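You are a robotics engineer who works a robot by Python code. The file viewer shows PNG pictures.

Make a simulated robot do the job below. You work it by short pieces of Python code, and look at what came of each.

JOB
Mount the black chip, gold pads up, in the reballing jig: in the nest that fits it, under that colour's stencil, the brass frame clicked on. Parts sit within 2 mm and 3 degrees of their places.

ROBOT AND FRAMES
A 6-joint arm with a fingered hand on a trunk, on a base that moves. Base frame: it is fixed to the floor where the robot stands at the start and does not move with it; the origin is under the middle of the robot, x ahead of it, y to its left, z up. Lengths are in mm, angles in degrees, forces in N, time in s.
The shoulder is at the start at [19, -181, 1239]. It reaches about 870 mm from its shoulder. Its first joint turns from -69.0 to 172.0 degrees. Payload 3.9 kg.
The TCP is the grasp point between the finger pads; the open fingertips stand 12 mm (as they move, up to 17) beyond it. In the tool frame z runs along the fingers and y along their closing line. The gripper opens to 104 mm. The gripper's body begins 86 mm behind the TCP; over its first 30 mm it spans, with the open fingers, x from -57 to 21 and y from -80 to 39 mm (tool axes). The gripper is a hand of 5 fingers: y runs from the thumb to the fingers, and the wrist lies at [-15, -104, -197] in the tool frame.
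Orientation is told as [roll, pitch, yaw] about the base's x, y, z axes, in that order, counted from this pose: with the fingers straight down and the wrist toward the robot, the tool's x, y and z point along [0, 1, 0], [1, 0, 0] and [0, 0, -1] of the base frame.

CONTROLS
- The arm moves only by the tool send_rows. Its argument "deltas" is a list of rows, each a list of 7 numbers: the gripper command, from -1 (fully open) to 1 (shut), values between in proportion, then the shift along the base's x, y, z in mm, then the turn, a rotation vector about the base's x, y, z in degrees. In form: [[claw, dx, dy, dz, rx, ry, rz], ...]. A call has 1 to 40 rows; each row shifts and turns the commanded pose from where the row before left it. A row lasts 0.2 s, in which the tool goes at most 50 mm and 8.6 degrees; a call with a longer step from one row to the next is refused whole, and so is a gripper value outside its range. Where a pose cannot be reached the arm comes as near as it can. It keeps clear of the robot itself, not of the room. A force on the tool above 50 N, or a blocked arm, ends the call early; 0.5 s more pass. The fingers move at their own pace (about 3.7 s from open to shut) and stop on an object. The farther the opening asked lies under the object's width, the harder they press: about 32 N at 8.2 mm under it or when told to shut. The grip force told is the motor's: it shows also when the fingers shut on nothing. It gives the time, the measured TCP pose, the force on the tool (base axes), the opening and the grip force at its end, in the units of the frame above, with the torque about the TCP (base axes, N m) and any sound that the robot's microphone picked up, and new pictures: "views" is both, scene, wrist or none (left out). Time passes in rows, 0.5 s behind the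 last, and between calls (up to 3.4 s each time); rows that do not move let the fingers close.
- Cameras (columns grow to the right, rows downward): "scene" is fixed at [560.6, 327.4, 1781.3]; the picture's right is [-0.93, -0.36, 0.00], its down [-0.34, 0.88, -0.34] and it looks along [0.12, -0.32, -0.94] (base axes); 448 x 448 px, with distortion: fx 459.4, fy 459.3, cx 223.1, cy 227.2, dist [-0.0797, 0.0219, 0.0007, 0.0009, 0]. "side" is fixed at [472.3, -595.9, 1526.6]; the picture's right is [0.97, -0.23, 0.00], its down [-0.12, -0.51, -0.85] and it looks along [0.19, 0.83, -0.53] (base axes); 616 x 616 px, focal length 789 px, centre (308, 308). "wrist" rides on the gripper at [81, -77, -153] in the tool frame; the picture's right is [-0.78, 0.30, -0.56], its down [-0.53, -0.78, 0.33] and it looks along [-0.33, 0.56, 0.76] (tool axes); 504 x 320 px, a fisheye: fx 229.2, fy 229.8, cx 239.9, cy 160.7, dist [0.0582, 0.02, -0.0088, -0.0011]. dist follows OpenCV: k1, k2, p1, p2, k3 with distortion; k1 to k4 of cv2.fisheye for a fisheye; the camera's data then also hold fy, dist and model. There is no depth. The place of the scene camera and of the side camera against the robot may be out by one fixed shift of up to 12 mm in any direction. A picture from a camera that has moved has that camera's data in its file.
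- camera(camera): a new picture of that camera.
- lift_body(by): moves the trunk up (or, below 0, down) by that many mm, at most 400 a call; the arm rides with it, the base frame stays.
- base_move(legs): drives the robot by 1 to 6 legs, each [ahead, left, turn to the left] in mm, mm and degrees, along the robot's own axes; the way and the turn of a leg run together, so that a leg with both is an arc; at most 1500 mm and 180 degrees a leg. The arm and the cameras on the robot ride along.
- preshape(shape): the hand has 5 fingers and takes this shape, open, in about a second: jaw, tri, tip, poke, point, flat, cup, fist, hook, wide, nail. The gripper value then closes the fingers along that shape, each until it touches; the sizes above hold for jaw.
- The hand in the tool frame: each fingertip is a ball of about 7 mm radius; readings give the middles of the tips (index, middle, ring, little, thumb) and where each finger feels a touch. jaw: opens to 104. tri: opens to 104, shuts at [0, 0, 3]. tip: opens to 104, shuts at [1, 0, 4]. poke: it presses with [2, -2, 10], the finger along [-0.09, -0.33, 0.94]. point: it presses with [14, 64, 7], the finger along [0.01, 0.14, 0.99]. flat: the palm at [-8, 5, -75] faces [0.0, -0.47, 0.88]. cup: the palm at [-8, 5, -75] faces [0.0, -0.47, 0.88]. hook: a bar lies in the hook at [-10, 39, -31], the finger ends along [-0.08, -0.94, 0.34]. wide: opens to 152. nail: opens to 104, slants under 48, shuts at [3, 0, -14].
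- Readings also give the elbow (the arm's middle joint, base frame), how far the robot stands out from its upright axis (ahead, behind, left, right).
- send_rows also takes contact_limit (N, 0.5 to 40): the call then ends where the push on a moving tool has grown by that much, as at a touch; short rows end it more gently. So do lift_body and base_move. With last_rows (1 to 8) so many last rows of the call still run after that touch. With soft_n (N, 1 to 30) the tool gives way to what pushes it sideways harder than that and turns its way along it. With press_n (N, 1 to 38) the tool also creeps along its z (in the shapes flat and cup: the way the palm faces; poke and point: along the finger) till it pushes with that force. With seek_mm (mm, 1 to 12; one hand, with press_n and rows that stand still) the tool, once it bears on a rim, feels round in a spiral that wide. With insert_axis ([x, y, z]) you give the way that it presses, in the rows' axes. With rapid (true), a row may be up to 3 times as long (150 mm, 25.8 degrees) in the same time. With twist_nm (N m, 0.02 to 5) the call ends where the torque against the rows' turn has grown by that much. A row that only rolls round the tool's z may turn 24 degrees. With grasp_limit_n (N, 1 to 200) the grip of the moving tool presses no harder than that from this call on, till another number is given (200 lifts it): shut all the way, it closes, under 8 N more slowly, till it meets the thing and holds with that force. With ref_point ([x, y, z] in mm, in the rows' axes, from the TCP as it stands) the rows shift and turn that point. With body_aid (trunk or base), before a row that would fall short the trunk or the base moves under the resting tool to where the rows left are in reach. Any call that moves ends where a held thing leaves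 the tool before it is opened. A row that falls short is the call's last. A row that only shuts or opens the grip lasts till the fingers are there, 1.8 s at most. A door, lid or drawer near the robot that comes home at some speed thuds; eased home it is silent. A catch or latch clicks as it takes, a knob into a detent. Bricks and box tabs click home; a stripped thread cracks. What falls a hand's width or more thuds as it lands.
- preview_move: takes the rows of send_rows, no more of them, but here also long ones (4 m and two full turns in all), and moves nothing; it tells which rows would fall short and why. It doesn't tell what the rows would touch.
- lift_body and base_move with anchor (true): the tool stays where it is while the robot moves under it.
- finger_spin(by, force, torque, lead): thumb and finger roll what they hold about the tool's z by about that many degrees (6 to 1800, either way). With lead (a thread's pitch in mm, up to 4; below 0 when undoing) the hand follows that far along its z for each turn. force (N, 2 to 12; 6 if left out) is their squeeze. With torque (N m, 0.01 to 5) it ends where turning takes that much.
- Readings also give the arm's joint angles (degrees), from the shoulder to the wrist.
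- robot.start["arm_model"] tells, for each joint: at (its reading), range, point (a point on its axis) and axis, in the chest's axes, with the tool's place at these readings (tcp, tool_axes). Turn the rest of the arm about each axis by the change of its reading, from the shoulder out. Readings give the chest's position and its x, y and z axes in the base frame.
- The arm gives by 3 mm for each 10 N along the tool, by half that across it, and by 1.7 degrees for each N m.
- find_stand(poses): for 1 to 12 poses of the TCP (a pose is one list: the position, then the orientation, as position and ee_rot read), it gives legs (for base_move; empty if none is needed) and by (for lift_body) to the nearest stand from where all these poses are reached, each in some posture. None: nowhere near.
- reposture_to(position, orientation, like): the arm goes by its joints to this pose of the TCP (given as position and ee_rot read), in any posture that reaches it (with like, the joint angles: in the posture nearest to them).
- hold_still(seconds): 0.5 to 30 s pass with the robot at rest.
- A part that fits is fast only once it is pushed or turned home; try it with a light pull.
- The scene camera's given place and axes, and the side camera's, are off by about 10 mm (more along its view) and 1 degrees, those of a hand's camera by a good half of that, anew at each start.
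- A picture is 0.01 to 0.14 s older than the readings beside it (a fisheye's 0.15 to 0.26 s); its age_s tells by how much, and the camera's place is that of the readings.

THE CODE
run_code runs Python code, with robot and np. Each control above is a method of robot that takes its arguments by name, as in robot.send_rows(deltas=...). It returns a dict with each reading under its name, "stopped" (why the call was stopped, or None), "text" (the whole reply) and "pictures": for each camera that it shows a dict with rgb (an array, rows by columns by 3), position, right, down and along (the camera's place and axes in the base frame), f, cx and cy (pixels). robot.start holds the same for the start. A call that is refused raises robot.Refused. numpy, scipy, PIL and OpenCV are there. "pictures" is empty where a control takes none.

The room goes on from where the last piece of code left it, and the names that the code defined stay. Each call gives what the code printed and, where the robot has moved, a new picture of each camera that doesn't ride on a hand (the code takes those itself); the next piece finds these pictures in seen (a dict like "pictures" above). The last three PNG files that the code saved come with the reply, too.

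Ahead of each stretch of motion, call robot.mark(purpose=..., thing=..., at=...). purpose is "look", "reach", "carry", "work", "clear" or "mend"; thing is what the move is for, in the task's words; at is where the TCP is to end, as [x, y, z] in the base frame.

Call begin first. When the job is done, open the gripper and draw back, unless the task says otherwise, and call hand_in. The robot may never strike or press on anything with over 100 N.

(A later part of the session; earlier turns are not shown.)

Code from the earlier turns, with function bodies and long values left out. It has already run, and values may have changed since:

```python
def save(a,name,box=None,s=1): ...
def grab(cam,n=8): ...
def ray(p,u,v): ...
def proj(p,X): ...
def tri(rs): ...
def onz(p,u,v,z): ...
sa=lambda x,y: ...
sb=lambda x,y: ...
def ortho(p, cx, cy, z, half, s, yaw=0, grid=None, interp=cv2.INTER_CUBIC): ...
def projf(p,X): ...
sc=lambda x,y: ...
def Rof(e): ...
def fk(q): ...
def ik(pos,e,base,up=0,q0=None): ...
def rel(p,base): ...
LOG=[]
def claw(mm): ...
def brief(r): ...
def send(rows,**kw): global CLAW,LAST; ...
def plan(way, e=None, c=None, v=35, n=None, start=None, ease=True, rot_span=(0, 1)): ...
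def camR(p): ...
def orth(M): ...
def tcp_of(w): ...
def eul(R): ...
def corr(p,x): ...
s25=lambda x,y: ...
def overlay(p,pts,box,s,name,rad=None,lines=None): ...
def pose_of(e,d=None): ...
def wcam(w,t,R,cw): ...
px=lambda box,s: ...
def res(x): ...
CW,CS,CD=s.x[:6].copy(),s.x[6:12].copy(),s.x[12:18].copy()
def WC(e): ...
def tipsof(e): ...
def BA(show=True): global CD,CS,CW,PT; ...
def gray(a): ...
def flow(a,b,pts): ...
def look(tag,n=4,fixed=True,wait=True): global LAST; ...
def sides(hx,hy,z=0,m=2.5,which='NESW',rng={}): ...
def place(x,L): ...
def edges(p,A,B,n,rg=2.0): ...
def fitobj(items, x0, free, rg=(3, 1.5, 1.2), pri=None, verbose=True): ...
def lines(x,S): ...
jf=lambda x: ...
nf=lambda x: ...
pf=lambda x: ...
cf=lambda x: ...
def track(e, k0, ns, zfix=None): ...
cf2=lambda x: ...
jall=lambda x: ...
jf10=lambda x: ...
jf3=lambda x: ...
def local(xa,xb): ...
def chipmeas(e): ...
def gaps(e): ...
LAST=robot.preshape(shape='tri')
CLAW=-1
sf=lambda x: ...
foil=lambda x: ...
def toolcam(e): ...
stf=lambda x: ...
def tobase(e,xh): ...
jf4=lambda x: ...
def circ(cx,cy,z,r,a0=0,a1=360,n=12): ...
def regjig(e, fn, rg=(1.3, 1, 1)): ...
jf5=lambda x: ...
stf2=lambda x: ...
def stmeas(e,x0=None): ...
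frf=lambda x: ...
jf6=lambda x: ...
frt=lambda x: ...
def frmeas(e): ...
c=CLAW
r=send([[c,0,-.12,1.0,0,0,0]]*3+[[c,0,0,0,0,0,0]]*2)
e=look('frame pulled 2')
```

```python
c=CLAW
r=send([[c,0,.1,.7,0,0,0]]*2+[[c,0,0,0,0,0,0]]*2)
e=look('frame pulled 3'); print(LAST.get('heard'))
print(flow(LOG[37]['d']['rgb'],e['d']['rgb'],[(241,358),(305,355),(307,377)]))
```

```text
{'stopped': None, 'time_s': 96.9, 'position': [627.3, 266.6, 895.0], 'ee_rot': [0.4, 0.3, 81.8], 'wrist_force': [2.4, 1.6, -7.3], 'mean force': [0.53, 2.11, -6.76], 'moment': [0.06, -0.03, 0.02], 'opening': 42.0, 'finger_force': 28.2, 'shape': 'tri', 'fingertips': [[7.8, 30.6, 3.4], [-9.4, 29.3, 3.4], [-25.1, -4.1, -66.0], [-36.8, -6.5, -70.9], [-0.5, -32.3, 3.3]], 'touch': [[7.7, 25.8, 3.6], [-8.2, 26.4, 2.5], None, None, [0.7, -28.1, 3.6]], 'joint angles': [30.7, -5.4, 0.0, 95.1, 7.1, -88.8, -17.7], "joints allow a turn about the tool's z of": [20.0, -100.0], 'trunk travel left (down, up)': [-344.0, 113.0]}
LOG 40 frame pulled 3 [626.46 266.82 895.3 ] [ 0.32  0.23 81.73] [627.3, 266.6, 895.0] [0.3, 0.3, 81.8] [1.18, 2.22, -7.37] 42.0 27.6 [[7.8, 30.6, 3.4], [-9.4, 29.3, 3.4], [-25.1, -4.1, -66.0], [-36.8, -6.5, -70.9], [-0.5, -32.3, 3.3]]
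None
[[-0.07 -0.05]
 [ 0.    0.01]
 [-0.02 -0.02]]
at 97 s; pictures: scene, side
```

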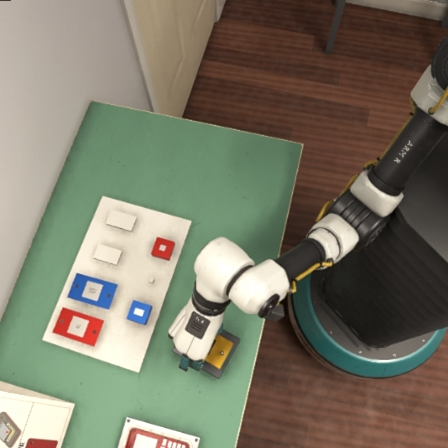

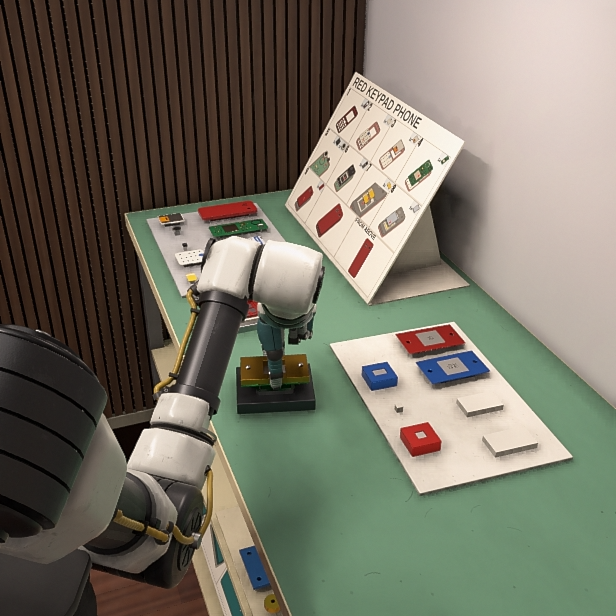

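```python
robot.mark(purpose='clear',thing='brass frame',at=[740,170,1000])
c=CLAW
send([[c,0,0,-2,0,0,0],[claw(70),0,0,0,0,0,0]])
if LAST['opening']>62:
    p=LAST['position']
    send(plan([[p[0],p[1],950],[740,170,1000]],[0,0,78],-1,v=42,rot_span=(.3,1)))
e=look('done'); print(LAST['text'])
sc_=corr(e['s'],CS); dc=corr(e['d'],CD)
a=fitobj([(sc_,jall)],[625.9,265.9,867.7,0,0,-8.1,51.6,42.6],[0,1,5],rg=(1.2,1))
b=fitobj([(sc_,jall)],[626.2,266.3,894,0,0,-8.1,45.6,26.8],[0,1,5,6,7],rg=(1.2,1)); print('frame in jig (scene)',local(a,b))
save(e['d']['rgb'],'a.png',(230,335,320,420),11)
save(e['w']['rgb'],'b.png',None,2.5)
save(e['s']['rgb'],'c.png',(165,305,250,385),10)
```

```text
{'stopped': None, 'time_s': 98.9, 'position': [626.3, 267.2, 896.3], 'ee_rot': [0.3, 0.3, 81.8], 'wrist_force': [-0.5, -0.5, 0.2], 'moment': [-0.03, 0.02, 0.0], 'opening': 69.0, 'finger_force': 0.1, 'shape': 'tri', 'fingertips': [[9.0, 41.8, 3.7], [-8.8, 42.1, 4.4], [-25.2, -7.1, -56.9], [-37.1, -8.5, -63.9], [-0.1, -43.5, 2.5]], 'joint angles': [30.9, -5.2, 0.0, 94.6, 7.2, -88.7, -17.7], "joints allow a turn about the tool's z of": [20.0, -100.0], 'trunk travel left (down, up)': [-344.0, 113.0]}
{'stopped': None, 'time_s': 100.9, 'position': [738.5, 170.7, 999.3], 'ee_rot': [-0.1, 0.0, 78.1], 'wrist_force': [-0.5, -0.2, 0.4], 'moment': [0.02, -0.04, 0.03], 'opening': 97.8, 'finger_force': 0.1, 'shape': 'tri', 'fingertips': [[9.1, 56.9, 4.2], [-8.7, 58.5, 3.8], [-25.3, -7.3, -54.5], [-36.5, -7.9, -62.4], [-0.1, -60.0, 1.9]], 'joint angles': [34.6, 22.7, 0.0, 106.2, 33.5, -100.4, -5.8], "joints allow a turn about the tool's z of": [100.0, -50.0], 'trunk travel left (down, up)': [-344.0, 113.0]}
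LOG 41 done [738.43 170.95 999.27] [-0.03 -0.03 78.12] [738.6, 170.5, 999.1] [-0.1, 0.0, 78.1] [0.09, -0.15, -0.15] 97.8 0.1 [[9.1, 56.9, 4.2], [-8.7, 58.5, 3.8], [-25.3, -7.3, -54.5], [-36.5, -7.9, -62.4], [-0.1, -60.0, 1.9]]
time_s: 101.5
position: [738.6, 170.5, 999.1]
ee_rot: [-0.1, 0.0, 78.1]
wrist_force: [0.4, 0.8, 0.4]
mean force: [0.09, -0.15, -0.15]
moment: [-0.01, -0.04, 0.02]
opening: 97.8
finger_force: 0.1
shape: tri
fingertips: [[9.1, 56.9, 4.2], [-8.7, 58.5, 3.8], [-25.3, -7.3, -54.5], [-36.5, -7.9, -62.4], [-0.1, -60.0, 1.9]]
joint angles: [34.6, 22.7, 0.0, 106.2, 33.5, -100.3, -5.8]
elbow: [577.1, -123.3, 1001.0]
trunk travel left (down, up): [-344.0, 113.0]
robot x, y, heading: [201.8, -156.9, 60.7]
stands out: [622.0, 301.0, 284.0, 395.0]
chest position: [199.6, -173.2, 1239.7]
chest axes: [[0.4872, 0.8725, -0.0367], [-0.8731, 0.4876, 0.0029], [0.0204, 0.0306, 0.9993]]
fit [624.77 266.15 867.7    0.     0.    -8.1   51.6   42.6 ] rms 0.28 [-0.0, -0.35, 0.0, 0.34]
fit [626.83 266.98 894.     0.     0.    -8.12  46.57  26.99] rms 0.07 [-0.0, -0.0, -0.0, -0.0]
frame in jig (scene) (array([ 1.93,  1.11, 26.3 ]), np.float64(-0.01696158055526098))
at 102 s; pictures: scene, side, a.png, b.png, c.png
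```

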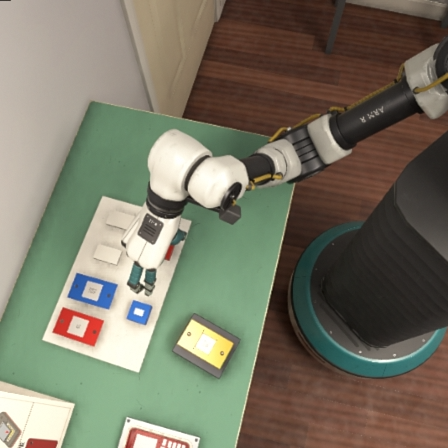

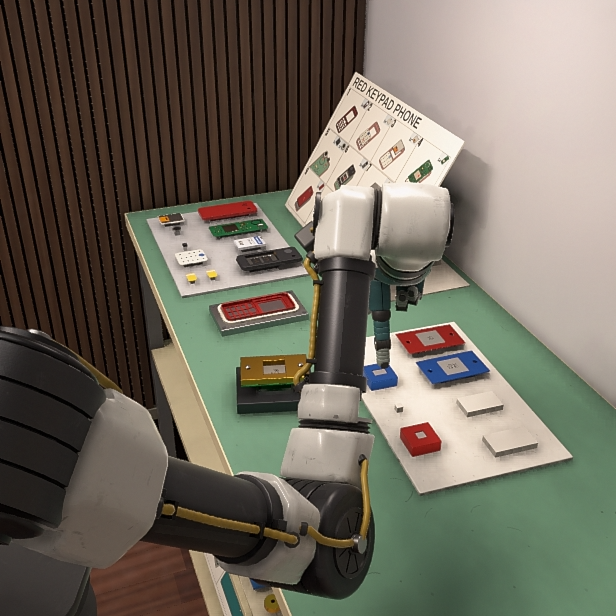

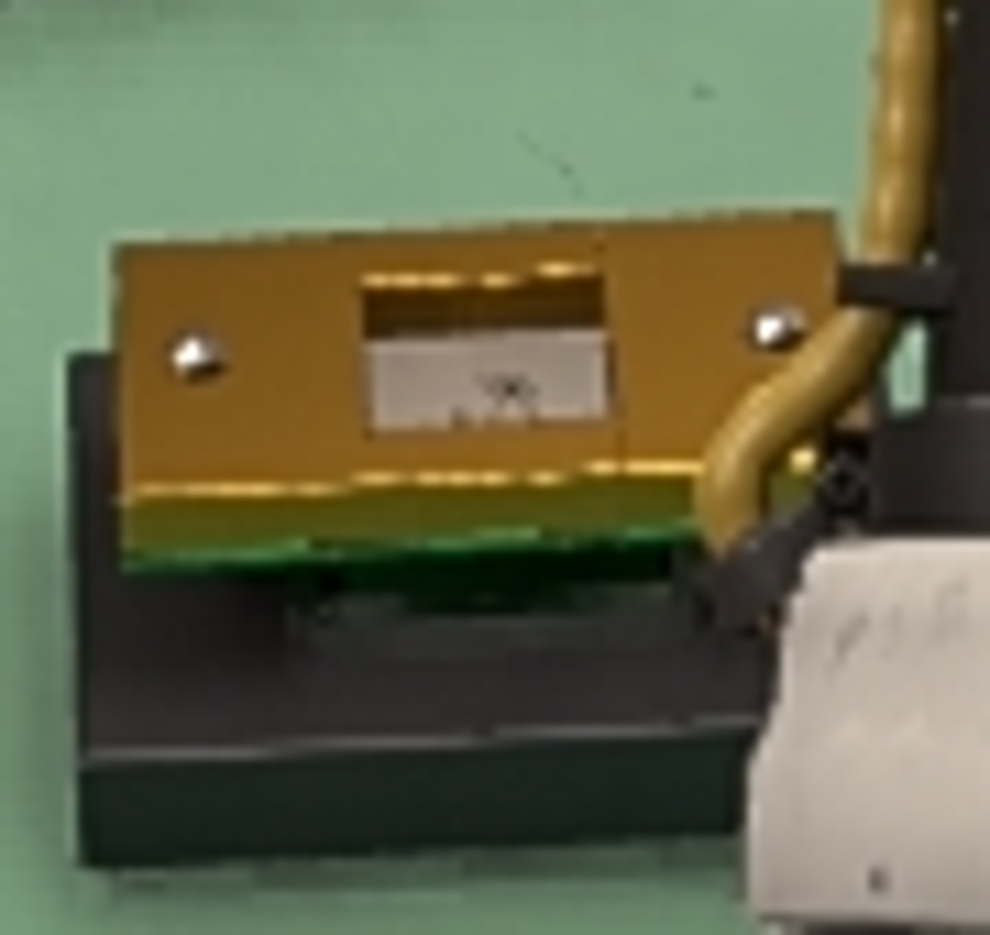

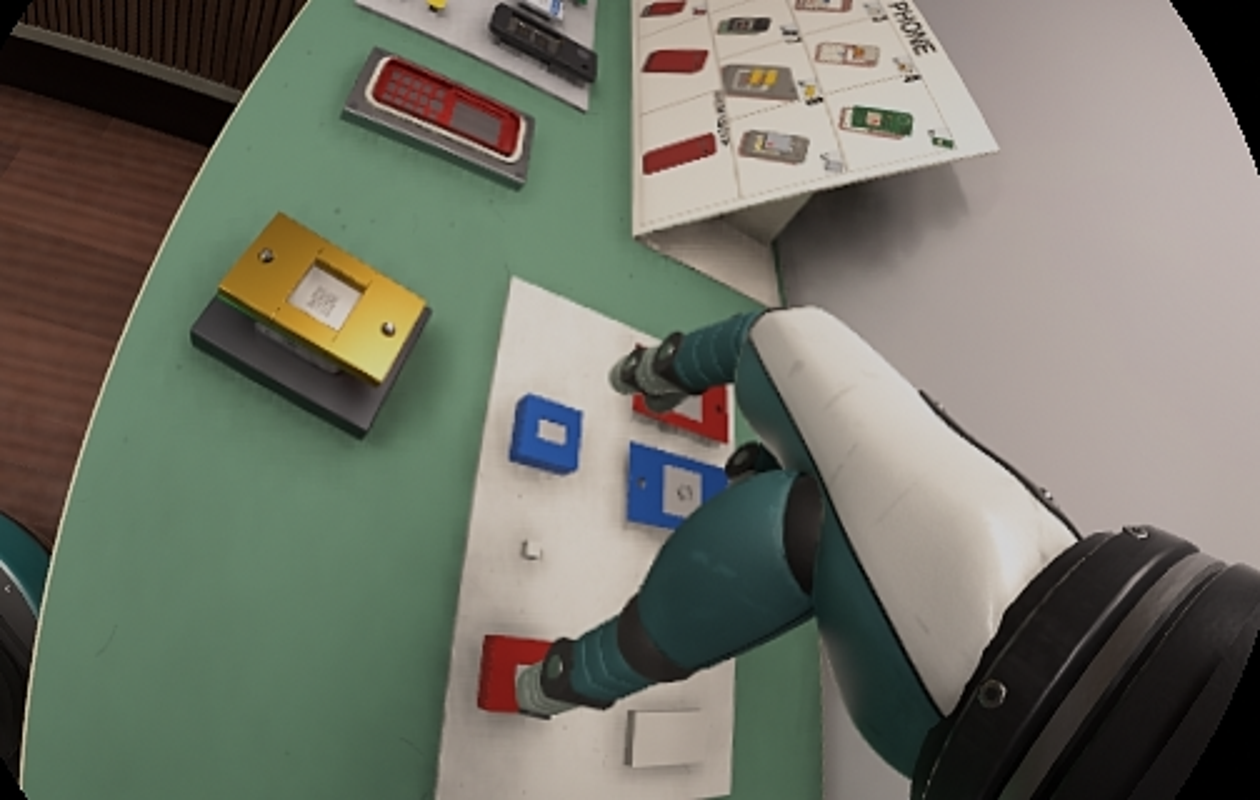

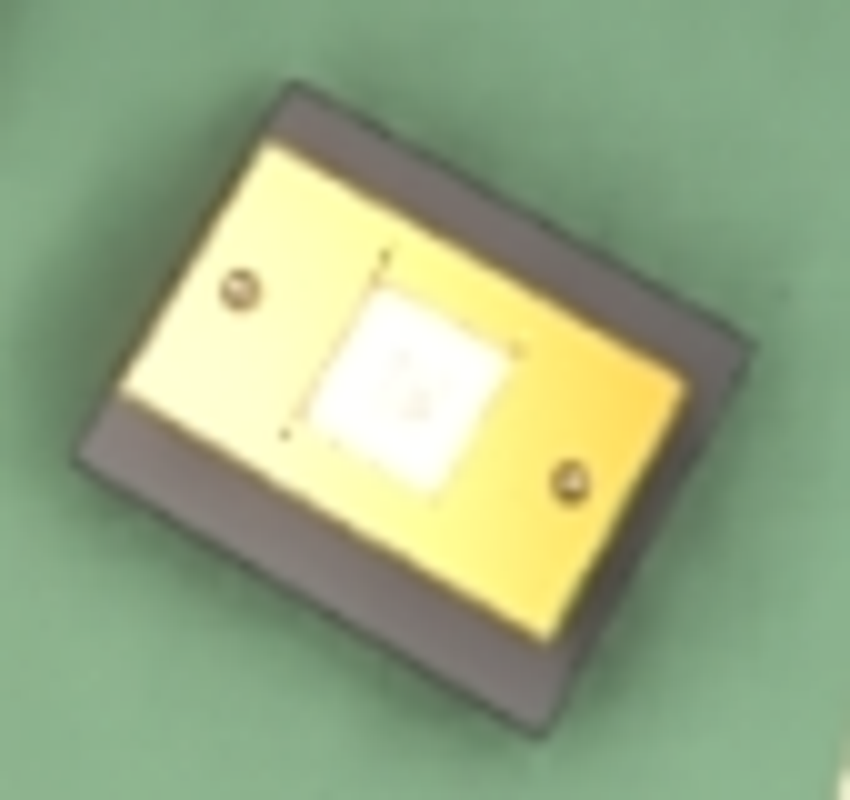

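Request:
hand_in()

```text
Handed in.
```

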